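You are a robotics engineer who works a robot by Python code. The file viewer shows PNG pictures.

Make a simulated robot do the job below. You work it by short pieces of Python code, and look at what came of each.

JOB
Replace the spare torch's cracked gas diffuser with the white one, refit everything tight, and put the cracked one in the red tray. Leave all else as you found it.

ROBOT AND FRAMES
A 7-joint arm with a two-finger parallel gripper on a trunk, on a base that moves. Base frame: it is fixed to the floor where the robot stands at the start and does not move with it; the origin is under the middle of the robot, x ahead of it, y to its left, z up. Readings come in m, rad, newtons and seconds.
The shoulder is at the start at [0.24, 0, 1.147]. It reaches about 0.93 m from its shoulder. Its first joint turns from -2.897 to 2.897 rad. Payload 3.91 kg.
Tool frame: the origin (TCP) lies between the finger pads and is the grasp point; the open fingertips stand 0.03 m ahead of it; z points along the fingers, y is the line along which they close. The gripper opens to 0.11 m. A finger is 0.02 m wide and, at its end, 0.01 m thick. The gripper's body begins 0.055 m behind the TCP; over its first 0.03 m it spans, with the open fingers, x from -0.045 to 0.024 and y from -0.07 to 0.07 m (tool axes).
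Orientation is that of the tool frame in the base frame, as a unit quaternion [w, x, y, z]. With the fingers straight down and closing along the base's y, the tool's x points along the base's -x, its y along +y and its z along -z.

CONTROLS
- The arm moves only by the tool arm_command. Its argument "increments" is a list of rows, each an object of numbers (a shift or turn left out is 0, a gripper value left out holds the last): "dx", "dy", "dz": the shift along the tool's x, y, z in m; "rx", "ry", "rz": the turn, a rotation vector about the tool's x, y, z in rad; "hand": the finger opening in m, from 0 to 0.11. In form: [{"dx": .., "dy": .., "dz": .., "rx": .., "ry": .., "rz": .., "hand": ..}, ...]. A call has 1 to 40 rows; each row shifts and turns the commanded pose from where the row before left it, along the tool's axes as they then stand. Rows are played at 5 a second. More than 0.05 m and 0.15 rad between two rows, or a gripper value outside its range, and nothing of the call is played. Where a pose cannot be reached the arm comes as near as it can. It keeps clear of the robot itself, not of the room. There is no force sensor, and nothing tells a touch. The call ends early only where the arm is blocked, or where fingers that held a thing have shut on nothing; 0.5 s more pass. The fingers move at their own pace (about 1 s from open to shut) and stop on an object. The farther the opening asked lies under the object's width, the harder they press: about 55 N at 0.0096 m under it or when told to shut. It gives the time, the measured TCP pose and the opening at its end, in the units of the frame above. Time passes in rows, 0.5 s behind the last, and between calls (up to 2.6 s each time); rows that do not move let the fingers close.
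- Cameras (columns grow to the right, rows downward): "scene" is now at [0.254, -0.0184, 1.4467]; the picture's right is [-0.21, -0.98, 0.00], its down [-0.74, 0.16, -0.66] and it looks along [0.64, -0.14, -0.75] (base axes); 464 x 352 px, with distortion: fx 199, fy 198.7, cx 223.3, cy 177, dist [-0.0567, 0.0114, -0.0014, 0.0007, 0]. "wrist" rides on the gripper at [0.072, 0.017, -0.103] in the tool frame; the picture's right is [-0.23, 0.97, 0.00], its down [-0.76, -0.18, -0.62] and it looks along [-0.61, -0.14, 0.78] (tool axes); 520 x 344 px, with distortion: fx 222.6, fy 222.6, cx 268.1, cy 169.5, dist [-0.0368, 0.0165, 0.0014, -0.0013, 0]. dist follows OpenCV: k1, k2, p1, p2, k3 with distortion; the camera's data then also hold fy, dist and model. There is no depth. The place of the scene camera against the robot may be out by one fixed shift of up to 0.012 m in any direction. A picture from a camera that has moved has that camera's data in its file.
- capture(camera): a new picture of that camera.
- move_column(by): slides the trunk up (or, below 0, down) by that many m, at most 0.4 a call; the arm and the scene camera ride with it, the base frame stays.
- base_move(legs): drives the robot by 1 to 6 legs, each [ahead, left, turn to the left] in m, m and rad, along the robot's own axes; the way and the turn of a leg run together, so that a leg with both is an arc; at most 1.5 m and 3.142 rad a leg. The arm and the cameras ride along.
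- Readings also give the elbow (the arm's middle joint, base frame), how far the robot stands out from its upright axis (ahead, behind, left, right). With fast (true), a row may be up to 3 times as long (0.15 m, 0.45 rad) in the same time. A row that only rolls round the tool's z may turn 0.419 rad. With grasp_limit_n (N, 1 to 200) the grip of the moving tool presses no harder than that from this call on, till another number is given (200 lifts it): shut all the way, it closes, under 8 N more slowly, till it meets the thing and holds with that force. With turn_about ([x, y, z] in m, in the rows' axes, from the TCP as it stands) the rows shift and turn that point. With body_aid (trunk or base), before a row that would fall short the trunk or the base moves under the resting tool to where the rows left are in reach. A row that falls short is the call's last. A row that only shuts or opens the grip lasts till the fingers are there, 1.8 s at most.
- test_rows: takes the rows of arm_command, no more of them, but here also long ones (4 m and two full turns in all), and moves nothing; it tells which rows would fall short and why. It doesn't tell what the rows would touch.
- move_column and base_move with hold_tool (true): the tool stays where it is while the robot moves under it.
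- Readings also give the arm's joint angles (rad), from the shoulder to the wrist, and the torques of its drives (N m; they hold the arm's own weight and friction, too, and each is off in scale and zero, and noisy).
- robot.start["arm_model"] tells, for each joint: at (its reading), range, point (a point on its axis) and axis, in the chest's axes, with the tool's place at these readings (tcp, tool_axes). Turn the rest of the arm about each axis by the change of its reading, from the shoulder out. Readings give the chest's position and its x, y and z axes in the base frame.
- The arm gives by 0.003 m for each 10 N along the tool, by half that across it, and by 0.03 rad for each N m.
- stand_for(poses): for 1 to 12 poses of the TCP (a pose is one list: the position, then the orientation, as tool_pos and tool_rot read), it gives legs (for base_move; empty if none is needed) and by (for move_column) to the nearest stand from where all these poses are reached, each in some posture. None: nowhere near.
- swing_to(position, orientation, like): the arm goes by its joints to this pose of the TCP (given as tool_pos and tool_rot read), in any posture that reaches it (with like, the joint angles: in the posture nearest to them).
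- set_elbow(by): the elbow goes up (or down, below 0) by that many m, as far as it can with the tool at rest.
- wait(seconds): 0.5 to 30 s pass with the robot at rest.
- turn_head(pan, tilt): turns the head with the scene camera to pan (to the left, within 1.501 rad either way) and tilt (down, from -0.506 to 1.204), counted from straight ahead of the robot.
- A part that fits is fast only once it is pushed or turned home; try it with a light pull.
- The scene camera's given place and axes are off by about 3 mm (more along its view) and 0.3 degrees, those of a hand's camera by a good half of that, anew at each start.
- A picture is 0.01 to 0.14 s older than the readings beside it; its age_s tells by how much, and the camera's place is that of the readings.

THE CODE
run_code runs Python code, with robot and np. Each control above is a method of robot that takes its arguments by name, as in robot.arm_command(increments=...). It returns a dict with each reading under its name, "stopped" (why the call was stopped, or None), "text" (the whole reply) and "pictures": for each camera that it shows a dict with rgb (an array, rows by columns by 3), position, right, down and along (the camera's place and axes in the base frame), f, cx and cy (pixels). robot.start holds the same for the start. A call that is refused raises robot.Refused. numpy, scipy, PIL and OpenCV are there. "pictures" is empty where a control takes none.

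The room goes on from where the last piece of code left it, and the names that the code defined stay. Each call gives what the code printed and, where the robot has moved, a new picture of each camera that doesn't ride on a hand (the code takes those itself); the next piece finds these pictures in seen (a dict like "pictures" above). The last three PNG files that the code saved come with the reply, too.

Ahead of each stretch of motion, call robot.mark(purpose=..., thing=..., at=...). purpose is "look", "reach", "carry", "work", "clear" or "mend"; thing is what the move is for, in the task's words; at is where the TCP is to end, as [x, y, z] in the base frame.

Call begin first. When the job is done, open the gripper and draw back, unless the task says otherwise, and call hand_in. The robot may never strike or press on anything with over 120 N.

Request:
begin()

```text
The code runs in /workdir/runs/start0.
clock: 0.0
tool_pos: [0.4766, 0.193, 1.1661]
tool_rot: [0.001, 0.0, 1.0, 0.0]
finger_gap: 0.11
joint angles: [0.646, 2.037, -1.058, 2.236, 2.246, -1.639, 1.737]
joint torques: [-0.35, 9.26, 5.8, -5.0, 0.07, -0.05, -0.07]
elbow: [0.508, -0.1609, 1.3249]
trunk travel left (down, up): [-0.662, 0.02]
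robot x, y, heading: [-0.0011, -0.0025, 0.0]
stands out: [0.58, 0.34, 0.34, 0.34]
chest position: [0.1409, -0.0004, 1.1473]
chest axes: [[1.0, 0.0, 0.0], [0.0, 1.0, 0.0], [0.0, 0.0, 1.0]]
head pan, tilt: [-0.215, 0.852]
at 0 s; pictures: scene
```

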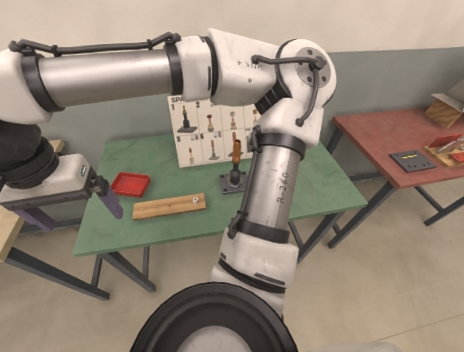

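```python
from PIL import Image
import cv2, json
print({k:v for k,v in robot.start.items() if k not in ('pictures',)})
s=robot.capture(camera='scene'); w=robot.capture(camera='wrist')
def sv(p,name,scale=3,crop=None):
    im=Image.fromarray(np.asarray(p['rgb']).astype('uint8'))
    if crop: im=im.crop(crop)
    im=im.resize((int(im.width*scale),int(im.height*scale)),Image.LANCZOS); im.save(name)
sv(s['pictures']['scene'],'s.png',3); sv(w['pictures']['wrist'],'w.png',2)
sv(s['pictures']['scene'],'s2.png',7,(100,85,280,230))
print({k:v for k,v in s['pictures']['scene'].items() if k!='rgb'})
print({k:v for k,v in w['pictures']['wrist'].items() if k!='rgb'})
```

```text
{'stopped': None, 'text': 'clock: 0.0\ntool_pos: [0.4766, 0.193, 1.1661]\ntool_rot: [0.001, 0.0, 1.0, 0.0]\nfinger_gap: 0.11\njoint angles: [0.646, 2.037, -1.058, 2.236, 2.246, -1.639, 1.737]\njoint torques: [-0.35, 9.26, 5.8, -5.0, 0.07, -0.05, -0.07]\nelbow: [0.508, -0.1609, 1.3249]\ntrunk travel left (down, up): [-0.662, 0.02]\nrobot x, y, heading: [-0.0011, -0.0025, 0.0]\nstands out: [0.58, 0.34, 0.34, 0.34]\nchest position: [0.1409, -0.0004, 1.1473]\nchest axes: [[1.0, 0.0, 0.0], [0.0, 1.0, 0.0], [0.0, 0.0, 1.0]]\nhead pan, tilt: [-0.215, 0.852]', 'clock': 0.0, 'tool_pos': [0.4766, 0.193, 1.1661], 'tool_rot': [0.001, 0.0, 1.0, 0.0], 'finger_gap': 0.11, 'joint angles': [0.646, 2.037, -1.058, 2.236, 2.246, -1.639, 1.737], 'joint torques': [-0.35, 9.26, 5.8, -5.0, 0.07, -0.05, -0.07], 'elbow': [0.508, -0.1609, 1.3249], 'trunk travel left (down, up)': [-0.662, 0.02], 'robot x, y, heading': [-0.0011, -0.0025, 0.0], 'stands out': [0.58, 0.34, 0.34, 0.34], 'chest position': [0.1409, -0.0004, 1.1473], 'chest axes': [[1.0, 0.0, 0.0], [0.0, 1.0, 0.0], [0.0, 0.0, 1.0]], 'head pan, tilt': [-0.215, 0.852], 'arm_model':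 {'at': [0.64612, 2.03715, -1.05837, 2.23542, 2.24659, -1.63834, 1.7373], 'range': [[-2.86234, 2.86234], [-1.15192, 2.16421], [-2.56563, 2.56563], [0.03491, 2.56563], [-2.86234, 2.86234], [-2.00713, 2.00713], [-3.00197, 3.00197]], 'point': [[0.1, 0.0, 0.1], [0.1, 0.0, 0.0], [0.177, -0.0581, 0.0486], [0.3691, -0.1644, 0.1773], [0.3774, -0.0479, 0.2071], [0.3369, 0.1929, 0.2236], [0.3369, 0.1929, 0.1536]], 'axis': [[0.0, 0.0, -1.0], [-0.6021, -0.7984, 0.0], [0.7132, -0.5378, 0.4496], [-0.6081, -0.1556, 0.7785], [-0.1653, 0.9839, 0.0675], [0.9862, 0.1657, -0.0002], [-0.0002, 0.0, -1.0]], 'slides': [False, False, False, False, False, False, False], 'tcp': [0.3369, 0.1929, 0.0186], 'tool_axes': [[-1.0, 0.0001, 0.0002], [0.0001, 1.0, 0.0], [-0.0002, 0.0, -1.0]]}}
{'position': array([ 0.254 , -0.0184,  1.4467]), 'right': array([-0.2138, -0.9769,  0.    ]), 'down': array([-0.7354,  0.161 , -0.6582]), 'along': array([ 0.643 , -0.1408, -0.7528]), 'f': 199.0, 'cx': 223.3, 'cy': 177.0, 'fy': 198.7, 'dist': array([-0.0567,  0.0114, -0.0014,  0.0007,  0.    ]), 'model': 'radial', 'age_s': 0.037}
{'position': array([0.4057, 0.2105, 1.2691]), 'right': array([ 0.2271,  0.9738, -0.0013]), 'down': array([ 0.7614, -0.1767,  0.6238]), 'along': array([ 0.6072, -0.1426, -0.7817]), 'f': 222.6, 'cx': 268.1, 'cy': 169.5, 'fy': 222.6, 'dist': array([-0.0368,  0.0165,  0.0014, -0.0013,  0.    ]), 'model': 'radial', 'age_s': 0.028}
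at 0 s; pictures: s.png, w.png, s2.png
```

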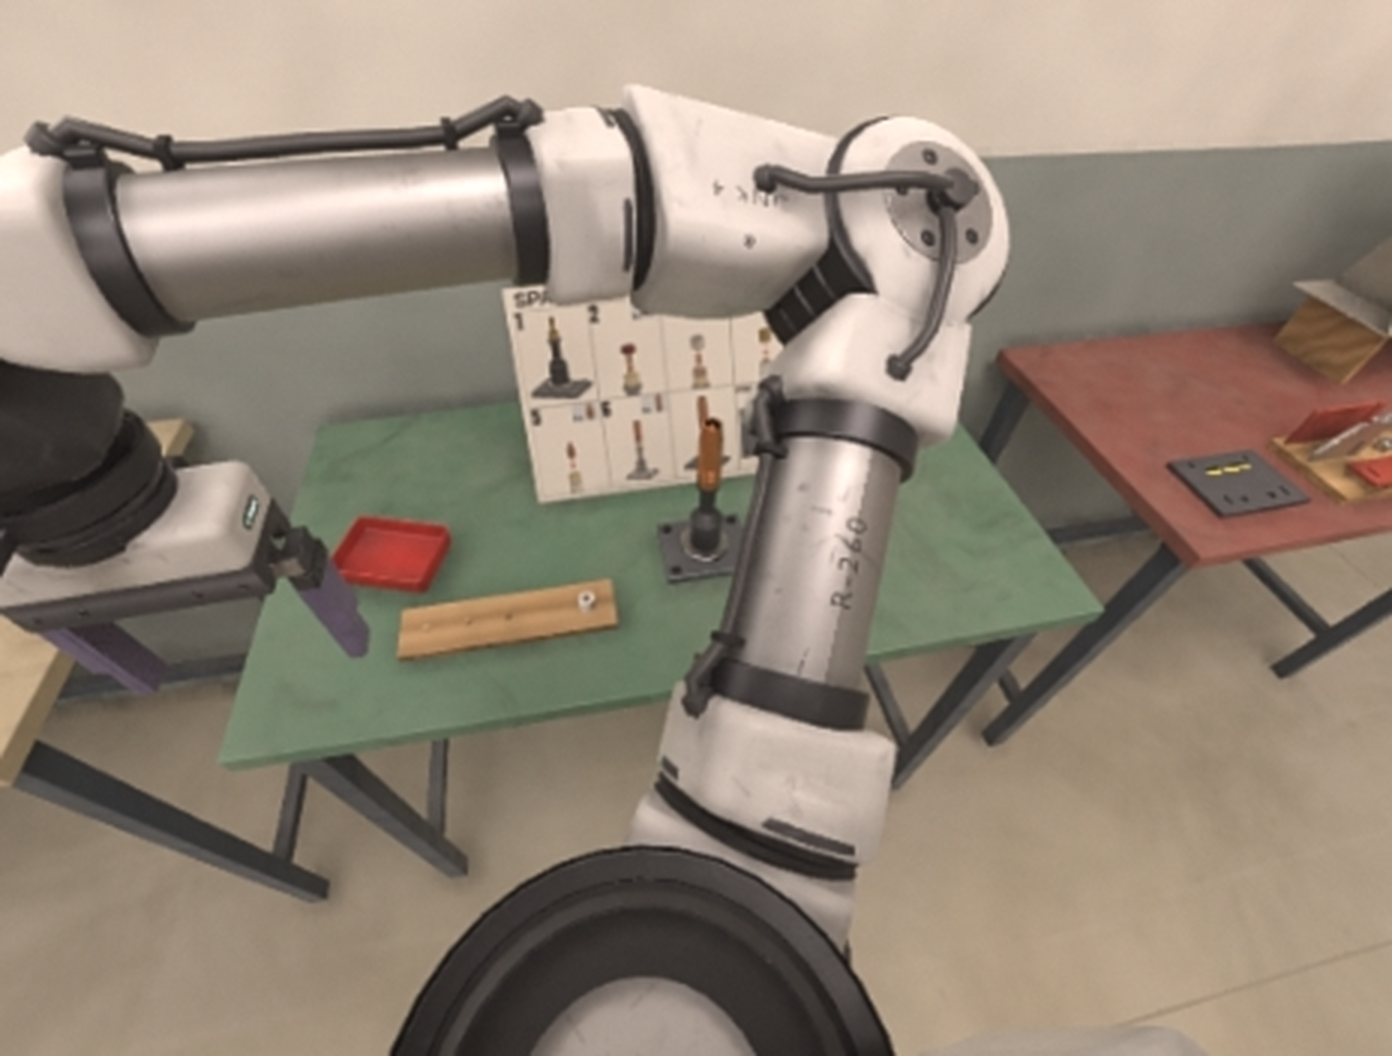

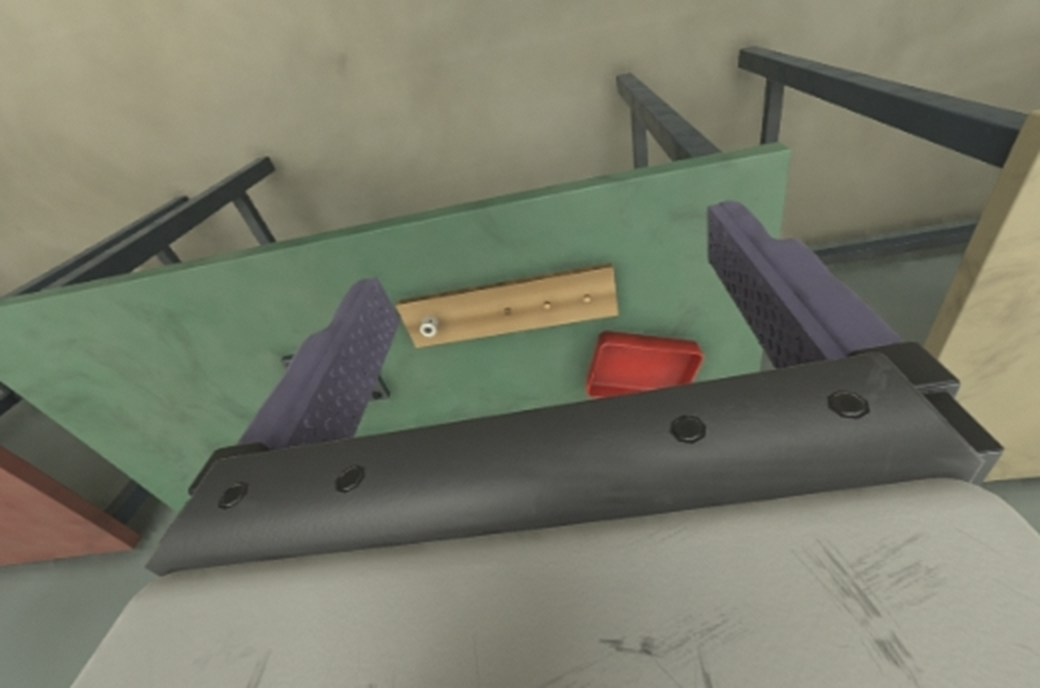

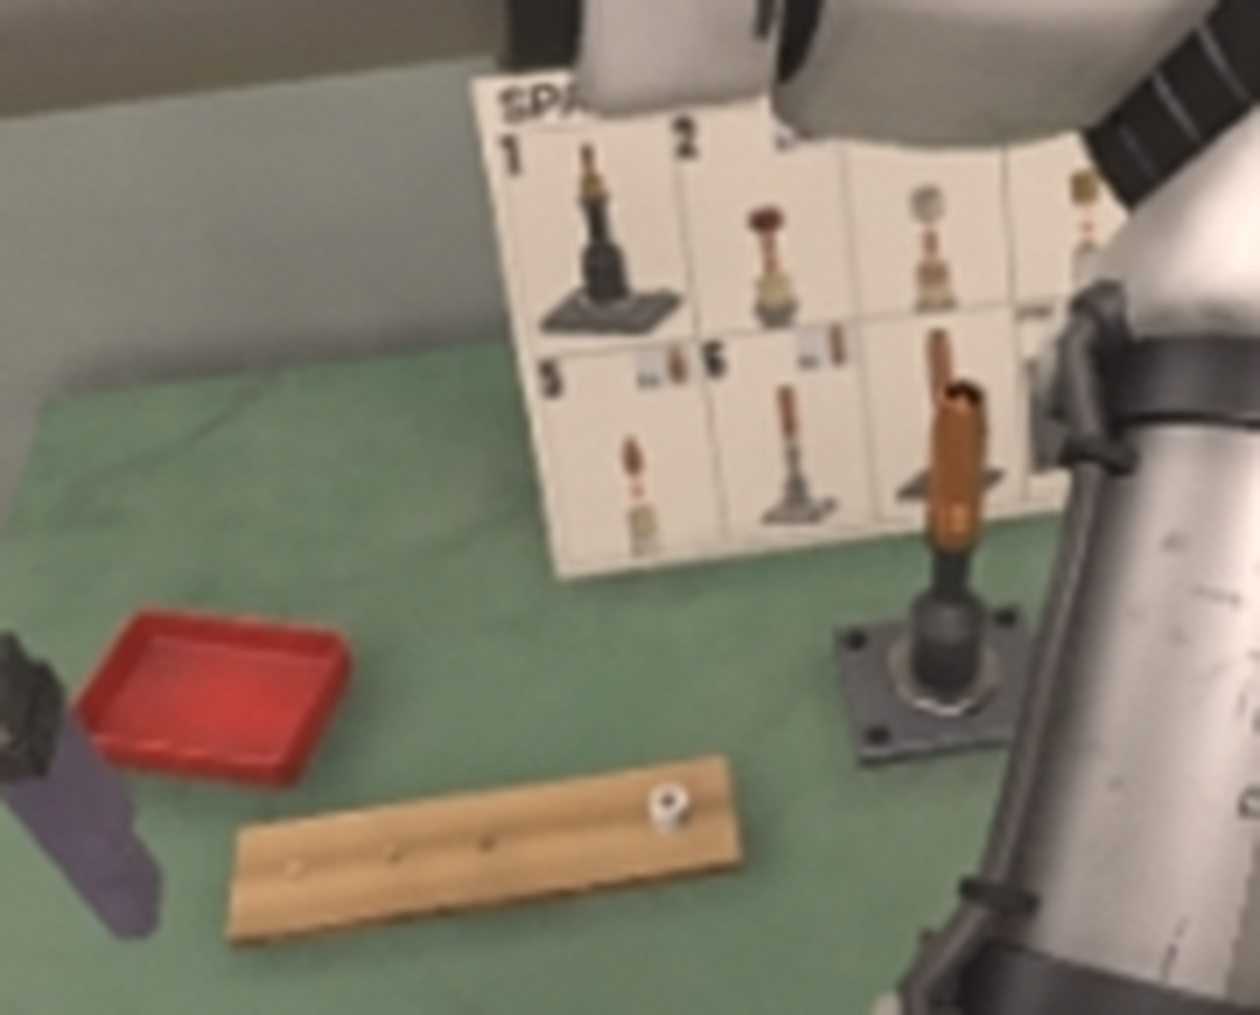

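```python
from scipy.spatial.transform import Rotation as Rot
from scipy.optimize import least_squares
def K(p): return np.array([[p['f'],0,p['cx']],[0,p.get('fy',p['f']),p['cy']],[0,0,1.]])
def Rc(p):
    R=np.array([p['right'],p['down'],p['along']],float).T
    u,_,vt=np.linalg.svd(R); return u@vt
def ray(p,u,v):
    n=cv2.undistortPointsIter(np.array([[[u,v]]],float),K(p),np.array(p['dist'],float),None,None,(3,50,1e-9))[0,0]
    d=Rc(p)@np.array([n[0],n[1],1]); return np.array(p['position'],float),d/np.linalg.norm(d)
def proj(p,X):
    X=np.atleast_2d(np.array(X,float)); c=(X-p['position'])@Rc(p)
    return cv2.projectPoints(c,np.zeros(3),np.zeros(3),K(p),np.array(p['dist'],float))[0][:,0]
def onz(p,u,v,z):
    o,d=ray(p,u,v); return o+d*(z-o[2])/d[2]
def tri(obs):
    A=np.zeros((3,3));b=np.zeros(3);rs=[]
    for p,u,v in obs:
        o,d=ray(p,u,v);M=np.eye(3)-np.outer(d,d);A+=M;b+=M@o;rs.append((o,M))
    X=np.linalg.solve(A,b);return X,[float(np.linalg.norm(M@(X-o))) for o,M in rs]
np.set_printoptions(precision=4,suppress=True)
S0=s['pictures']['scene'];W0=w['pictures']['wrist']
def c7(x,y): return (100+(x+.5)/7-.5,85+(y+.5)/7-.5)
def c2(x,y): return ((x+.5)/2-.5,(y+.5)/2-.5)
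for n,a,b in [('white',(668,802),(428,328)),('p1',(487,845),(508,311)),('p2',(392,852),(547,305)),('p3',(295,865),(587,299)),('rackFR',(722,757),(415,349)),('rackFL',(240,830),(618,316)),('rackNL',(229,935),(612,267))]:
    print(n,tri([(S0,*c7(*a)),(W0,*c2(*b))]))
print('corner',tri([(S0,219/3,763/3),(W0,*c2(790,150))]))
for z in (0.72,0.74,0.76):
    print(z,[onz(S0,*c7(*a),z) for a in [(945,680),(560,578),(1060,510),(215,710)]])
```

```text
white (array([ 0.7109, -0.0058,  0.8099]), [0.0009582827564094167, 0.0009582827564095187])
p1 (array([0.7197, 0.0979, 0.7898]), [0.002792340269742277, 0.0027923402697425876])
p2 (array([0.7218, 0.1497, 0.7929]), [0.0011574354864445078, 0.0011574354864445492])
p3 (array([0.7211, 0.2015, 0.7975]), [0.0012455185751586268, 0.001245518575158584])
rackFR (array([ 0.7441, -0.0401,  0.8013]), [0.002793773213260751, 0.0027937732132607782])
rackFL (array([0.7601, 0.237 , 0.7892]), [0.003145911386701181, 0.0031459113867008466])
rackNL (array([0.69  , 0.2387, 0.7861]), [0.0005635272067527167, 0.0005635272067529455])
corner (array([0.61  , 0.4616, 0.7399]), [0.0010912849576857884, 0.0010912849576856917])
0.72 [array([ 0.8341, -0.2002,  0.72  ]), array([0.9873, 0.0488, 0.72  ]), array([ 0.9783, -0.3276,  0.72  ]), array([0.913 , 0.2873, 0.72  ])]
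0.74 [array([ 0.8181, -0.1952,  0.74  ]), array([0.9671, 0.0469, 0.74  ]), array([ 0.9584, -0.3191,  0.74  ]), array([0.8949, 0.2789, 0.74  ])]
0.76 [array([ 0.8022, -0.1902,  0.76  ]), array([0.947 , 0.0451, 0.76  ]), array([ 0.9385, -0.3106,  0.76  ]), array([0.8768, 0.2705, 0.76  ])]
at 0 s; pictures: none, as the robot has not moved
```

```python
AM=robot.start['arm_model']
def fk(q,chest=(0.14,0,1.147),allp=False):
    T=np.eye(4);pts=[]
    for i in range(7):
        a=np.array(AM['axis'][i]);a=a/np.linalg.norm(a);p=np.array(AM['point'][i])
        pts.append(T[:3,:3]@p+T[:3,3]+chest)
        R=Rot.from_rotvec(a*(q[i]-AM['at'][i])).as_matrix();M=np.eye(4);M[:3,:3]=R;M[:3,3]=p-R@p;T=T@M
    P=T[:3,:3]@np.array(AM['tcp'])+T[:3,3]+chest;R=T[:3,:3]@np.array(AM['tool_axes']).T
    return (P,R,pts) if allp else (P,R)
def q2R(q): return Rot.from_quat([q[1],q[2],q[3],q[0]])
def R2q(R):
    q=R.as_quat();return [float(q[3]),float(q[0]),float(q[1]),float(q[2])]
DOWN=Rot.from_matrix(np.diag([-1.,1,-1]))
def ori(yaw=0,tilt=0):
    # yaw about base z (rad), tilt: fingers lean forward (away from the camera side)
    return Rot.from_rotvec([0,0,yaw])*Rot.from_rotvec([0,-tilt,0])*DOWN
o,d=ray(S0,*c7(473,80));print('placard TL',o+d*(0.043-o[1])/d[1], [o+d*(x-o[0])/d[0] for x in (0.93,1.0)])
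B=onz(S0,*c7(945,680),0.785);print(B)
for a in [(963,392),(953,545),(948,600)]:
    o,d=ray(S0,*c7(*a));print(o+d*(B[0]-o[0])/d[0])
print(onz(S0,*c7(215,705),0.785))
qd=R2q(DOWN)
print(robot.stand_for(poses=[[0.785,-0.185,1.1]+qd,[0.785,-0.185,0.92]+qd,[0.72,0.2,0.82]+qd,[0.71,0,0.82]+qd,[0.86,0.26,0.82]+qd]))
def wcam(P,R):
    M=R.as_matrix();M0=q2R(robot.start['tool_rot']).as_matrix()
    c=dict(W0);c.pop('rgb')
    c['position']=np.array(P)+M@M0.T@(W0['position']-robot.start['tool_pos'])
    for k in('right','down','along'):c[k]=M@M0.T@W0[k]
    return c
for P,yaw,t in [((0.74,-0.06,1.1),0.2,0.85),((0.78,-0.1,1.1),0.1,0.85),((0.76,-0.18,1.1),0.2,0.85)]:
    c=wcam(P,ori(yaw,t));print(c['position'],proj(c,[[0.93,0.043,0.775],[0.93,-0.4,0.775],[1.0,0.043,1.08],[1.0,-0.4,1.08],[0.785,-0.185,0.98]]).round())
```

```text
placard TL [1.1103 0.043  1.0377] [array([0.93  , 0.0301, 1.1238]), array([1.    , 0.0351, 1.0904])]
[ 0.7822 -0.184   0.785 ]
[ 0.7822 -0.1834  1.0092]
[ 0.7822 -0.1834  0.9023]
[ 0.7822 -0.1826  0.8578]
[0.8582 0.2603 0.785 ]
{'stopped': None, 'text': 'legs: [[0.075, 0.075, 0.0]]\nby: 0.0', 'legs': [[0.075, 0.075, 0.0]], 'by': 0.0, 'pictures': {}}
[ 0.6149 -0.0675  1.115 ] [[291. -41.]
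 [-14. -11.]
 [316. 155.]
 [ 59. 198.]
 [ 81.  41.]]
[ 0.6547 -0.095   1.115 ] [[337. -88.]
 [ 22. -21.]
 [364. 144.]
 [ 92. 192.]
 [107.   1.]]
[ 0.6349 -0.1875  1.115 ] [[371. -63.]
 [ 65. -31.]
 [387. 142.]
 [124. 186.]
 [230.   0.]]
at 0 s; pictures: scene
```

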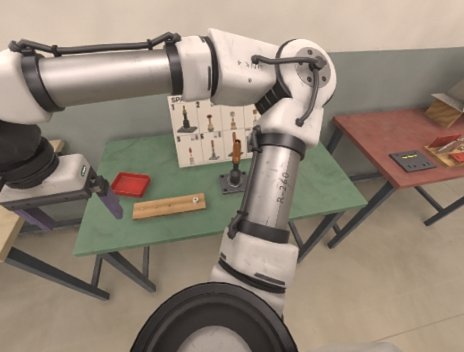

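```python
print([onz(S0,*a,0.775) for a in [(73,254),(367,203)]])
robot.mark(purpose='reach',thing='spare torch',at=[0.597,0.243,1.166])
r=robot.base_move(legs=[[0.12,0.05,0]]);print(r['text'],r['pictures'].keys())
S1=robot.capture(camera='scene')['pictures']['scene'];W1=robot.capture(camera='wrist')['pictures']['wrist']
sv(S1,'s.png',3);sv(W1,'w.png',2)
last=r
```

```text
[array([0.5926, 0.4385, 0.775 ]), array([ 0.5609, -0.6919,  0.775 ])]
clock: 1.6
tool_pos: [0.5976, 0.2408, 1.1656]
tool_rot: [0.001, 0.001, 1.0, 0.0]
finger_gap: 0.11
joint angles: [0.646, 2.037, -1.058, 2.236, 2.246, -1.639, 1.737]
joint torques: [-0.25, 9.3, 5.66, -5.09, 0.09, -0.07, -0.07]
elbow: [0.6288, -0.1154, 1.3247]
trunk travel left (down, up): [-0.662, 0.02]
robot x, y, heading: [0.1189, 0.0494, -0.002]
stands out: [0.581, 0.34, 0.34, 0.34]
chest position: [0.2596, 0.0496, 1.1472]
chest axes: [[1.0, -0.0019, -0.0005], [0.0019, 1.0, -0.0002], [0.0005, 0.0002, 1.0]]
head pan, tilt: [-0.215, 0.852] dict_keys([])
at 2 s; pictures: scene, s.png, w.png
```

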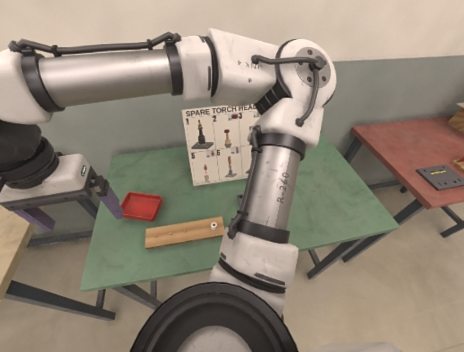

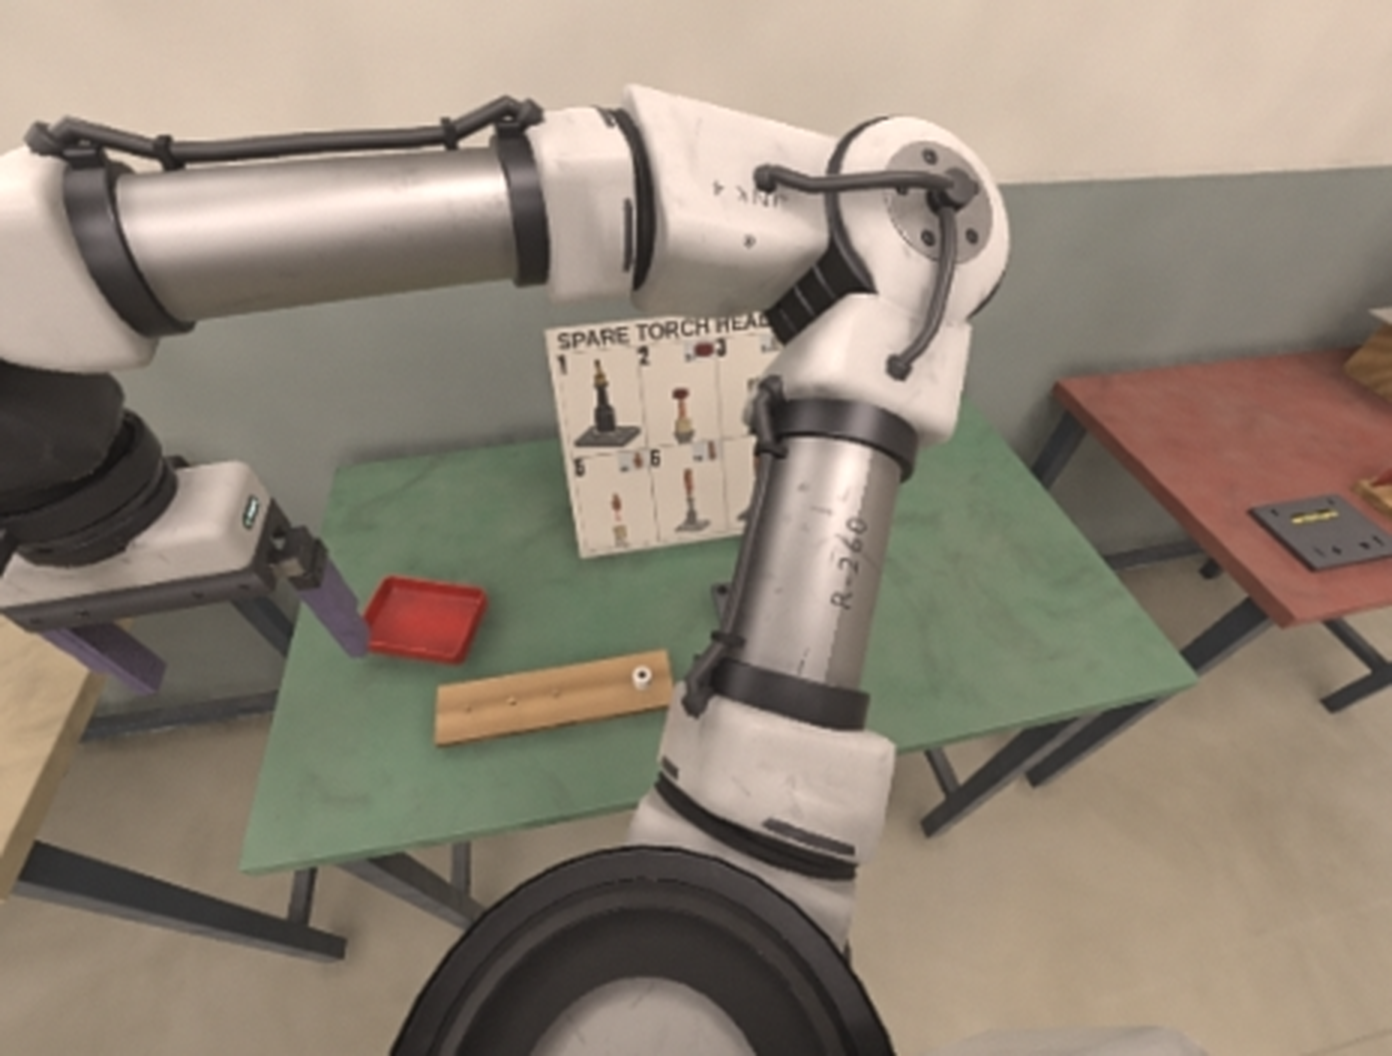

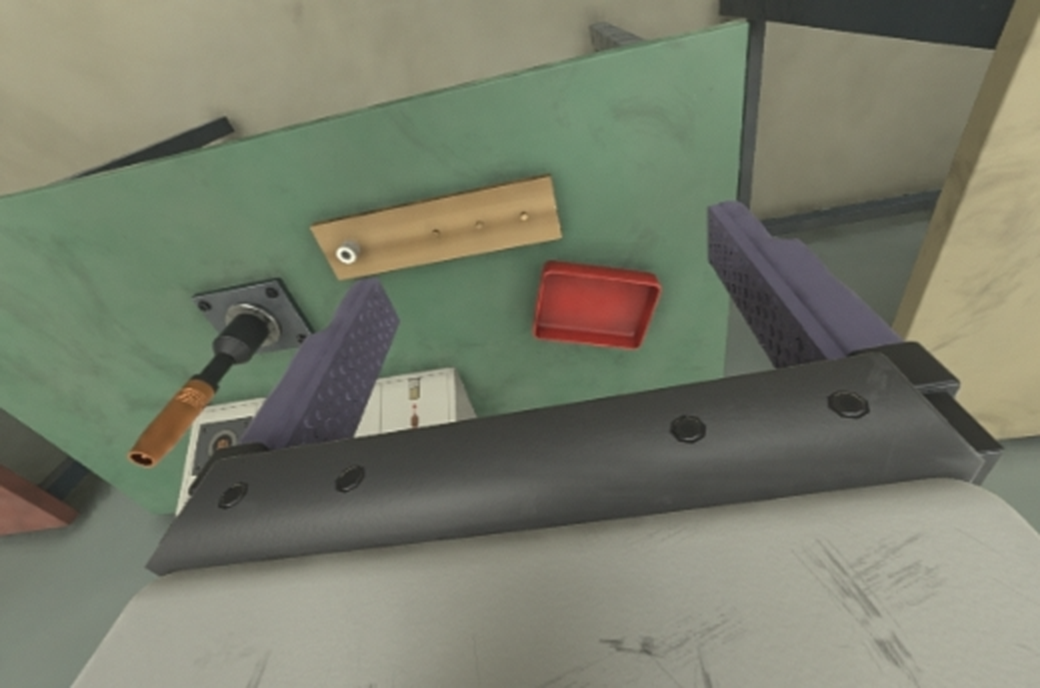

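```python
def c3(x,y): return ((x+.5)/3-.5,(y+.5)/3-.5)
print('top',tri([(S0,*c7(963,392)),(W1,*c2(142,459))]))
print('nozbot',tri([(S0,*c7(953,532)),(W1,*c2(200,387))]))
print('white',tri([(S0,*c7(668,802)),(W0,*c2(428,328)),(S1,*c3(642,675)),(W1,*c2(346,254))]))
print('plBL',tri([(S0,*c7(560,578)),(S1,*c3(581,557)),(W1,*c2(455,368))]))
print('plTL',tri([(S0,*c7(473,80)),(S1,*c3(545,329))]))
print('bolt',tri([(S0,*c7(877,735)),(W1,*c2(272,293))]),tri([(S0,*c7(855,638)),(W1,*c2(302,338))]))
def rows_to(P0,R0,way,step=0.04,rstep=0.14,roll=0.4):
    # way: list of (P,R,hand or None[,step])
    rows=[];P=np.array(P0,float);R=R0
    for wpt in way:
        P1=np.array(wpt[0],float);R1=wpt[1];h=wpt[2];st=wpt[3] if len(wpt)>3 else step
        rv=(R.inv()*R1).as_rotvec();dist=np.linalg.norm(P1-P)
        n=max(1,int(np.ceil(max(dist/st,np.linalg.norm(rv)/rstep)-1e-9)))
        for i in range(n):
            Ri=R*Rot.from_rotvec(rv*i/n);d=Ri.inv().apply((P1-P)/n)
            row=dict(zip(('dx','dy','dz','rx','ry','rz'),map(float,list(d)+list(rv/n))))
            if h is not None: row['hand']=float(h)
            rows.append(row)
        P=P1;R=R1
    return rows
for P,yaw,t in [((0.78,-0.06,1.09),0.0,0.6),((0.76,-0.08,1.08),0.05,0.65)]:
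    c=wcam(P,ori(yaw,t));print(c['position'],proj(c,[[0.93,0.043,0.775],[0.93,-0.4,0.775],[1.02,0.043,1.08],[1.02,-0.4,1.08],[0.785,-0.185,1.0]]).round())
    rows=rows_to(last['tool_pos'],q2R(last['tool_rot']),[(P,ori(yaw,t),None)])
    print(robot.test_rows(increments=rows)['text'])
```

```text
top (array([ 0.7782, -0.1821,  1.0126]), [2.9176740574912162e-05, 2.9176740574848367e-05])
nozbot (array([ 0.776 , -0.181 ,  0.9186]), [6.588352922503033e-05, 6.588352922526739e-05])
white (array([ 0.7089, -0.0061,  0.8101]), [0.0006677842498781888, 0.0025585679937373366, 0.003051603357470116, 0.0004412731254490834])
plBL (array([0.9275, 0.0425, 0.7787]), [0.0009071754790731467, 0.002438777024112973, 0.0018028804427542822])
plTL (array([1.054 , 0.0387, 1.0648]), [0.00036153423414029493, 0.00036153423414043203])
bolt (array([ 0.7417, -0.1318,  0.7957]), [0.00025980646126892747, 0.000259806461268811]) (array([ 0.8162, -0.1343,  0.797 ]), [0.0011474936840739445, 0.001147493684073863])
[ 0.6634 -0.0425  1.1352] [[323.  -6.]
 [ 86.  62.]
 [361. 190.]
 [111. 230.]
 [103.  84.]]
every row is in reach
[ 0.6406 -0.0685  1.1193] [[330.  -1.]
 [ 85.  57.]
 [362. 191.]
 [116. 228.]
 [132.  96.]]
every row is in reach
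at 2 s; pictures: scene
```

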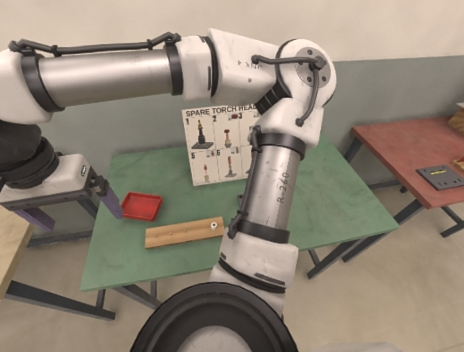

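```python
LOG=[]
cmdP=np.array(last['tool_pos']);cmdR=q2R(last['tool_rot'])
def run(rows,**kw):
    global last
    r=robot.arm_command(increments=rows,**kw);last=r;LOG.append(r)
    return r
def show(r=None):
    r=r or last
    R=q2R(r['tool_rot']);z=R.apply([0,0,1]);x=R.apply([-1,0,0])
    print('t',r['clock'],'P',r['tool_pos'],'z',z.round(4),'yaw %.3f'%np.arctan2(x[1],x[0]),'gap',r['finger_gap'],'stop',r['stopped']);print('   q',r['joint angles'],'tau',r['joint torques'],'chest',r['chest position'])
def go(way,**kw):
    global cmdP,cmdR
    k2={k:kw.pop(k) for k in('step','rstep') if k in kw}
    rows=rows_to(cmdP,cmdR,way,**k2)
    r=run(rows,**kw);cmdP=np.array(way[-1][0],float);cmdR=way[-1][1];show(r)
    print('   err',(np.array(r['tool_pos'])-cmdP).round(4),(q2R(r['tool_rot'])*cmdR.inv()).as_rotvec().round(4));return r
PICS={}
def cap(name,cam='wrist'):
    r=robot.capture(camera=cam);p=r['pictures'][cam];p['P']=np.array(last['tool_pos']);p['R']=q2R(last['tool_rot']);p['cmdP']=cmdP.copy();p['cmdR']=cmdR;PICS[name]=p;return p
PL=[[0.9275,0.043,0.778],[0.92,-0.4,0.778],[1.054,0.04,1.065],[1.046,-0.4,1.065],[0.778,-0.182,1.013]]
P=(0.83,-0.12,1.10);R=ori(0.1,0.62)
print(proj(wcam(P,R),PL).round(),wcam(P,R)['position'])
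robot.mark(purpose='look',thing='instruction placard of the spare torch',at=list(P))
r=go([(P,R,None)]);print(r['text'],r['pictures'].keys())
p=cap('pl1');Image.fromarray(p['rgb']).crop((40,0,480,260)).rotate(180).resize((440*3,260*3),Image.LANCZOS).save('w.png')
```

```text
[[358. -52.]
 [ 53.   0.]
 [379. 168.]
 [106. 207.]
 [104. -29.]] [ 0.7114 -0.1143  1.1429]
t 4.3 P [0.8275, -0.1194, 1.0998] z [ 0.5771  0.0591 -0.8145] yaw 0.098 gap 0.11 stop None
   q [1.482, 1.487, -1.18, 2.128, 1.396, -1.407, 0.52] tau [-0.36, 14.02, 7.83, -0.46, -0.37, 0.44, -0.01] chest [0.2596, 0.0498, 1.1467]
   err [-0.0025  0.0006 -0.0002] [ 0.0017  0.0013 -0.0006]
clock: 4.3
tool_pos: [0.8275, -0.1194, 1.0998]
tool_rot: [0.304, -0.047, 0.951, 0.016]
finger_gap: 0.11
joint angles: [1.482, 1.487, -1.18, 2.128, 1.396, -1.407, 0.52]
joint torques: [-0.36, 14.02, 7.83, -0.46, -0.37, 0.44, -0.01]
elbow: [0.4214, -0.3052, 1.1333]
joints allow a turn about the tool's z of: [2.618, -3.491]
trunk travel left (down, up): [-0.662, 0.02]
robot x, y, heading: [0.1193, 0.0496, -0.002]
stands out: [0.74, 0.34, 0.34, 0.425]
chest position: [0.2596, 0.0498, 1.1467]
chest axes: [[1.0, -0.0019, 0.0001], [0.0019, 1.0, -0.0001], [-0.0001, 0.0001, 1.0]]
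head pan, tilt: [-0.215, 0.852] dict_keys([])
at 4 s; pictures: scene, w.png
```

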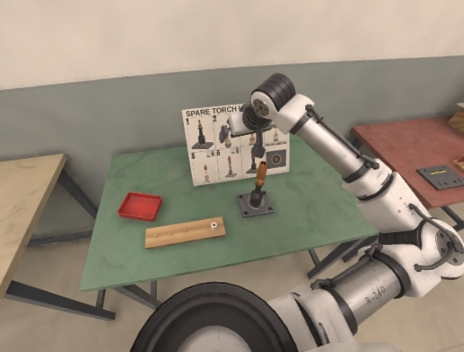

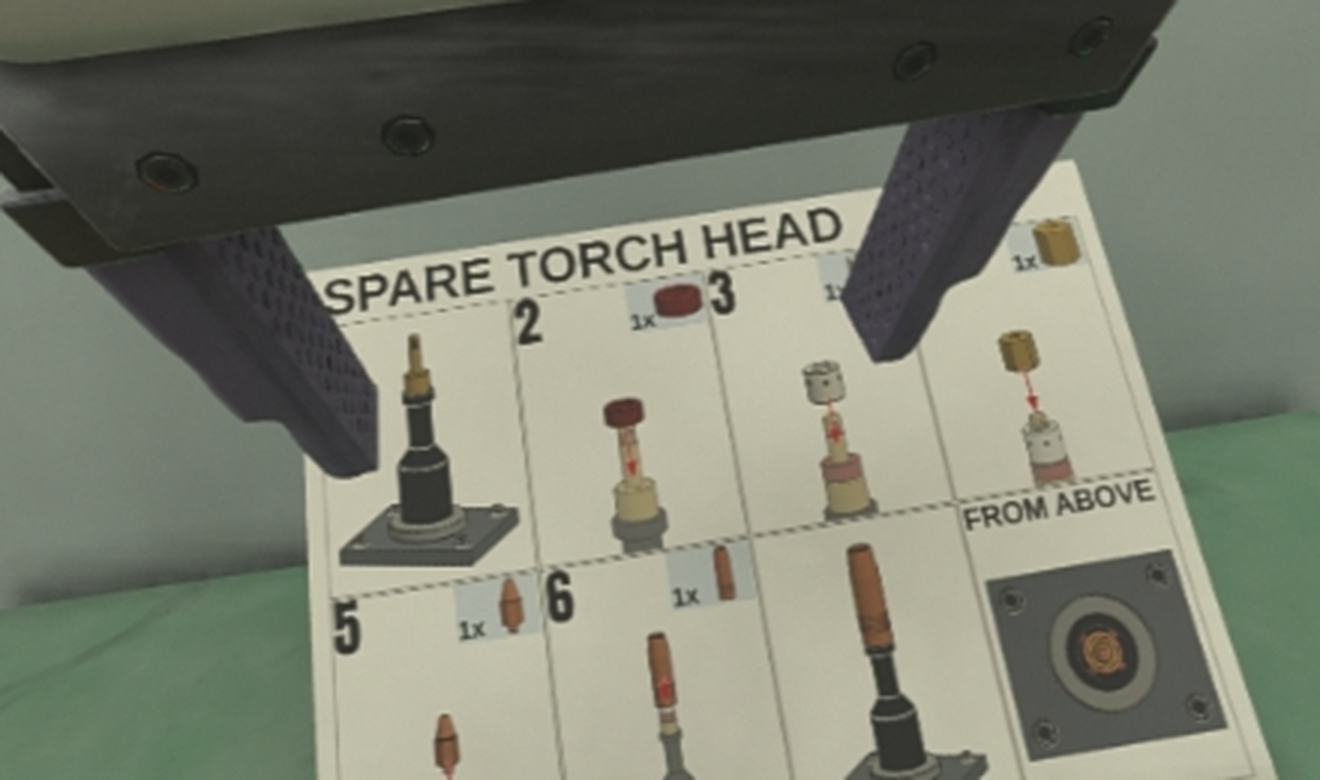

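```python
def avgcap(name,cam='wrist',n=6):
    p=cap(name,cam);acc=p['rgb'].astype(float)
    for i in range(n-1): acc+=robot.capture(camera=cam)['pictures'][cam]['rgb']
    p['raw']=p['rgb'];p['rgb']=(acc/n).round().astype('uint8');return p
p=avgcap('pl1');print(np.abs(p['rgb'].astype(float)-p['raw']).mean())
im=Image.fromarray(p['rgb']).crop((40,0,480,260)).rotate(180)
im.crop((110,65,380,195)).resize((270*6,130*6),Image.BICUBIC).save('a.png')
im.crop((110,155,420,260)).resize((310*5,105*5),Image.BICUBIC).save('b.png')
S2=cap('S2','scene');sv(S2,'s.png',7,(175,100,310,230))
print(robot.capture(camera='scene')['text'])
```

```text
0.759341457960644
taken
at 4 s; pictures: a.png, b.png, s.png
```

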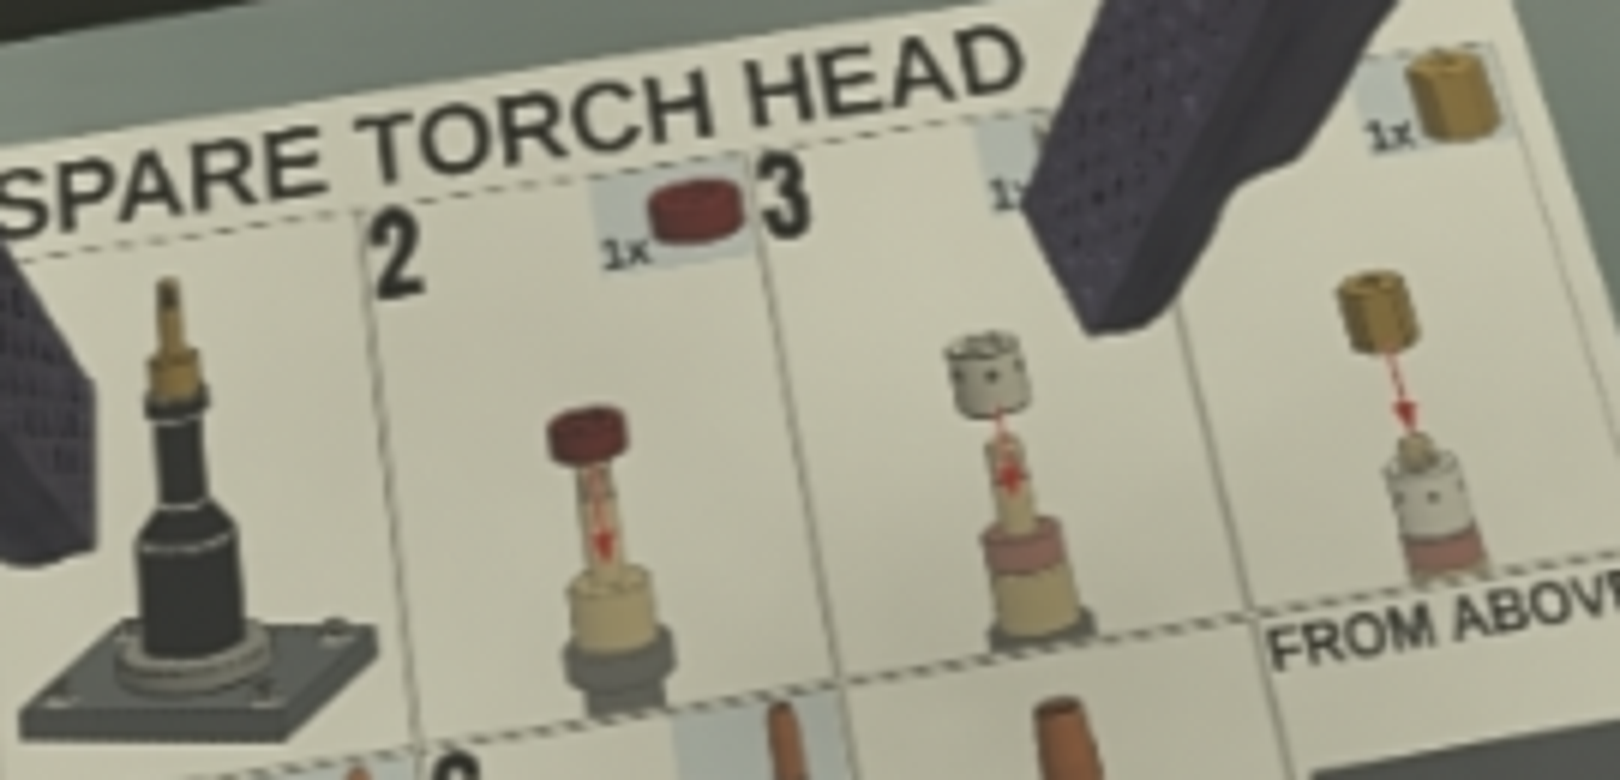

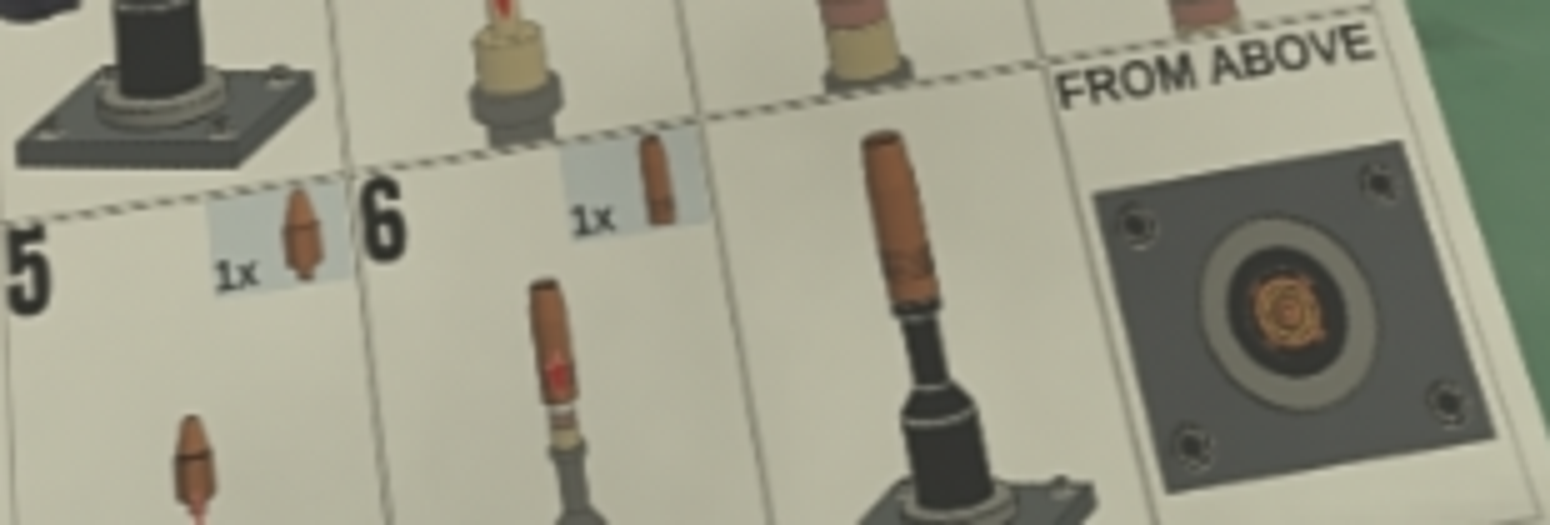

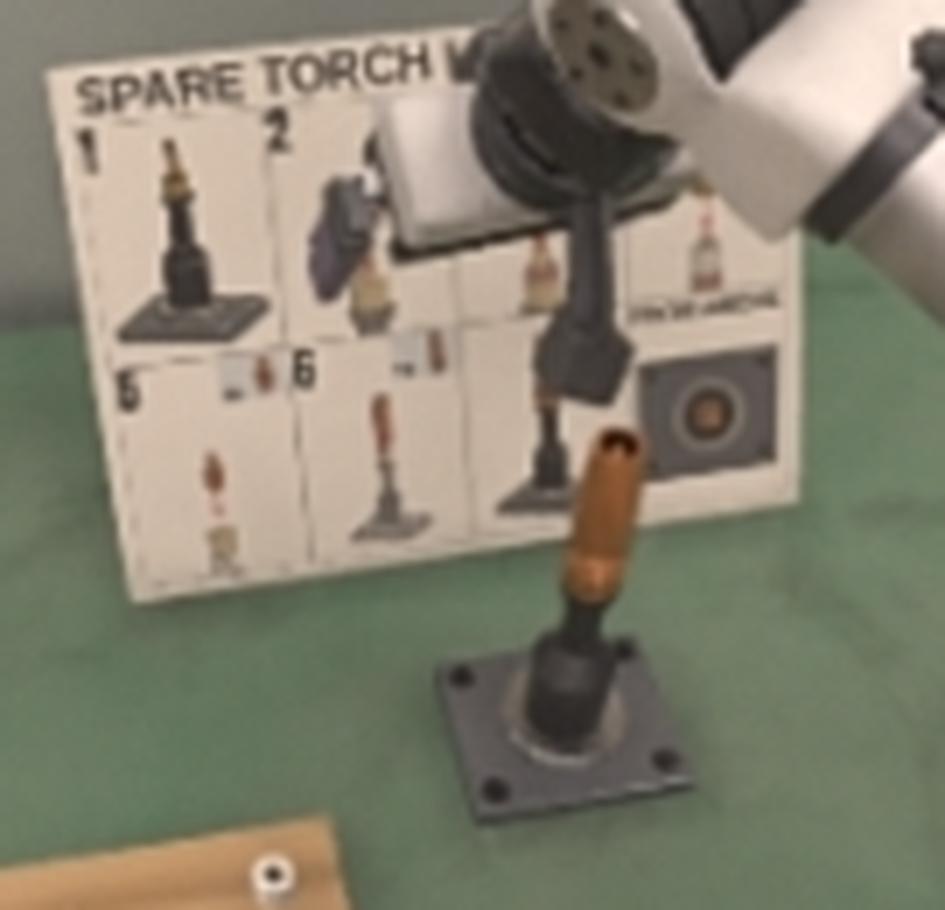

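```python
cmdP=cmdP+np.array([-0.0012,0.0006,0])  # mean offset of the readings so far
P=(0.778,-0.182,1.07)
robot.mark(purpose='reach',thing='nozzle of the spare torch',at=[0.778,-0.182,0.975])
r=go([(P,ori(0,0),0.06)]);print(r['text'])
p=avgcap('n1');sv(p,'w.png',2);sv(p,'a.png',7,(190,20,350,180))
```

```text
t 5.7 P [0.7788, -0.1806, 1.0693] z [-0.004  0.    -1.   ] yaw -0.002 gap 0.0595 stop None
   q [1.426, 1.7, -1.34, 1.829, 1.761, -1.759, 0.436] tau [-0.63, 15.73, 8.51, -1.37, 0.13, -0.15, -0.01] chest [0.2597, 0.0498, 1.1467]
   err [ 0.0008  0.0014 -0.0007] [ 0.     0.004 -0.002]
clock: 5.7
tool_pos: [0.7788, -0.1806, 1.0693]
tool_rot: [-0.002, 0.001, 1.0, 0.0]
finger_gap: 0.0595
joint angles: [1.426, 1.7, -1.34, 1.829, 1.761, -1.759, 0.436]
joint torques: [-0.63, 15.73, 8.51, -1.37, 0.13, -0.15, -0.01]
elbow: [0.4463, -0.2984, 1.2013]
joints allow a turn about the tool's z of: [2.618, -3.316]
trunk travel left (down, up): [-0.662, 0.02]
robot x, y, heading: [0.1193, 0.0496, -0.002]
stands out: [0.708, 0.34, 0.34, 0.413]
chest position: [0.2597, 0.0498, 1.1467]
chest axes: [[1.0, -0.0019, -0.0001], [0.0019, 1.0, 0.0], [0.0001, 0.0, 1.0]]
head pan, tilt: [-0.215, 0.852]
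at 6 s; pictures: scene, w.png, a.png
```

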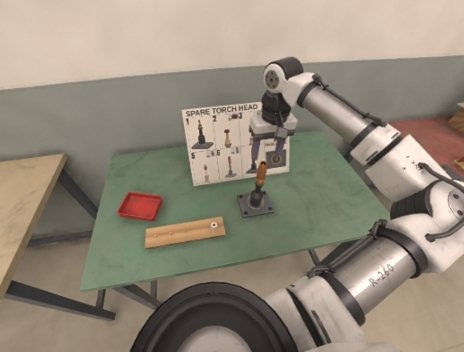

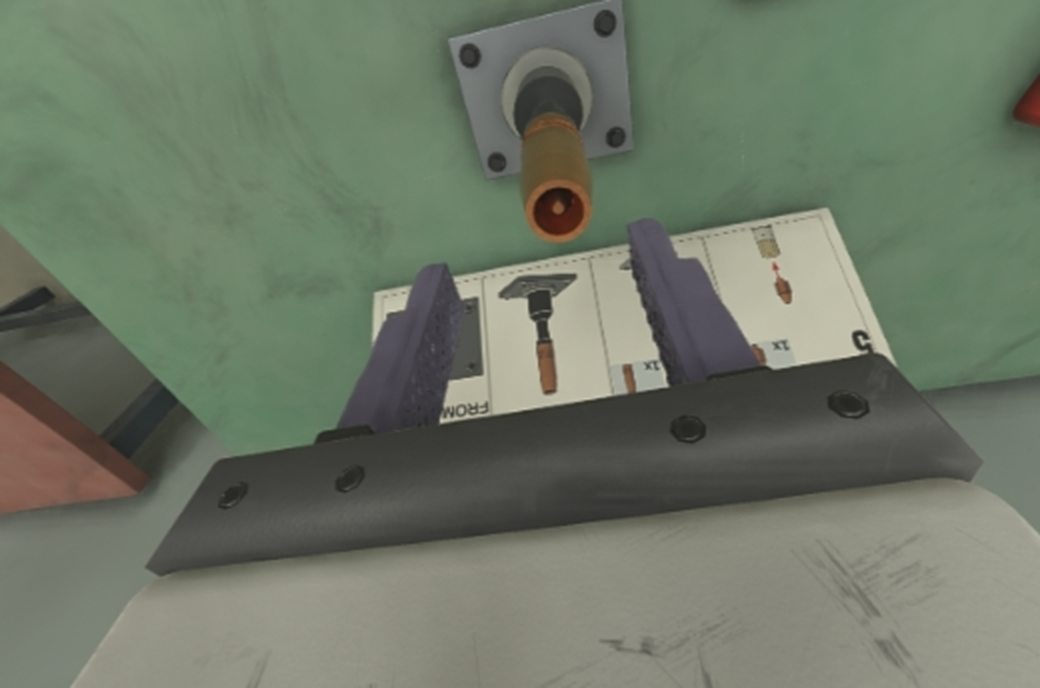

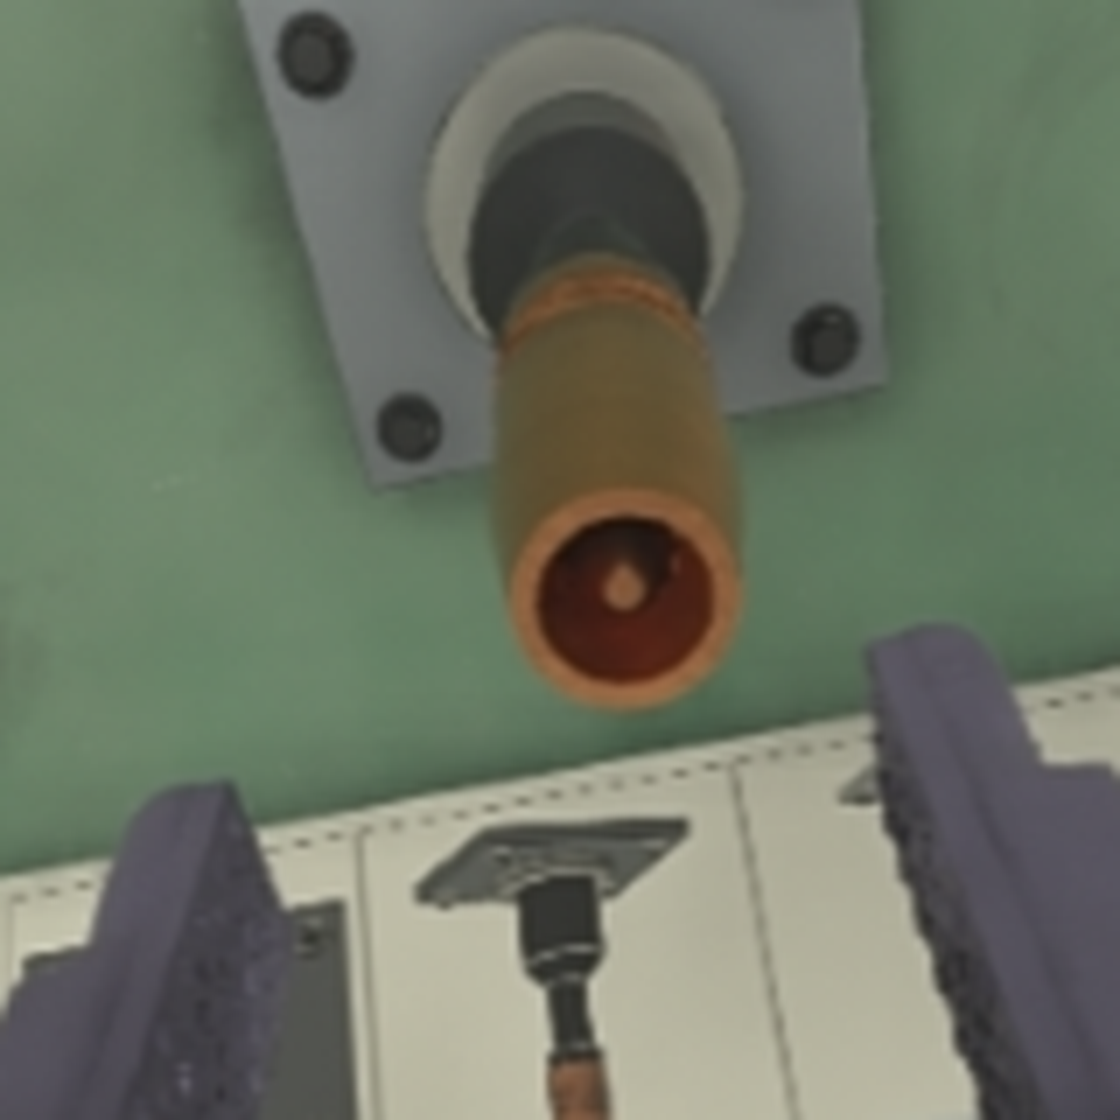

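```python
def cc(x0,y0,s): return lambda x,y:(x0+(x+.5)/s-.5,y0+(y+.5)/s-.5)
f=cc(190,20,7);p=PICS['n1']
print(tri([(p,*f(625,600)),(S0,*c7(963,392)),(W1,*c2(142,459)),(S2,*cc(175,100,7)(619,444))]))
print(onz(p,*f(625,600),1.0126),np.linalg.norm(onz(p,*f(510,603),1.0126)-onz(p,*f(742,596),1.0126)))
bol=[onz(p,*c2(*a),0.796) for a in[(470,56),(605,22),(616,137),(497,162)]];print(np.array(bol),np.mean(bol,0))
print(p['position'],p['R'].inv().apply(p['position']-p['P']))
r=go([((0.778,-0.182,1.02),ori(-1.57,0),0.05)]);print(r['text'])
p=avgcap('n2');sv(p,'w.png',2);sv(p,'a.png',7,(190,20,350,180))
print(p['position'],p['R'].inv().apply(p['position']-p['P']))
```

```text
(array([ 0.7705, -0.1761,  1.018 ]), [0.005497571050424109, 0.003776139738343315, 0.0038346631027457636, 0.004390395368641499])
[ 0.7714 -0.1709  1.0126] 0.02464621928014109
[[ 0.7302 -0.2186  0.796 ]
 [ 0.7322 -0.1207  0.796 ]
 [ 0.8097 -0.1231  0.796 ]
 [ 0.8068 -0.2208  0.796 ]] [ 0.7697 -0.1708  0.796 ]
[ 0.7066 -0.1639  1.1716] [ 0.0726  0.0166 -0.102 ]
t 8.5 P [0.7776, -0.1826, 1.0193] z [-0.0071  0.0071 -0.9999] yaw -1.576 gap 0.0505 stop None
   q [1.449, 1.719, -1.482, 1.864, 1.745, -1.614, 1.997] tau [-1.24, 15.23, 8.43, -1.41, 0.09, 0.29, 0.0] chest [0.2595, 0.0496, 1.1469]
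   err [-0.0004 -0.0006 -0.0007] [ 0.0071  0.0071 -0.0065]
clock: 8.5
tool_pos: [0.7776, -0.1826, 1.0193]
tool_rot: [-0.005, 0.709, 0.705, 0.0]
finger_gap: 0.0505
joint angles: [1.449, 1.719, -1.482, 1.864, 1.745, -1.614, 1.997]
joint torques: [-1.24, 15.23, 8.43, -1.41, 0.09, 0.29, 0.0]
elbow: [0.4366, -0.2992, 1.2053]
joints allow a turn about the tool's z of: [1.047, -4.887]
trunk travel left (down, up): [-0.662, 0.02]
robot x, y, heading: [0.1193, 0.0495, -0.002]
stands out: [0.715, 0.34, 0.34, 0.416]
chest position: [0.2595, 0.0496, 1.1469]
chest axes: [[1.0, -0.002, 0.0002], [0.002, 1.0, 0.0001], [-0.0002, -0.0001, 1.0]]
head pan, tilt: [-0.215, 0.852]
[ 0.7963 -0.1094  1.122 ] [ 0.074   0.0176 -0.1023]
at 8 s; pictures: scene, w.png, a.png
```

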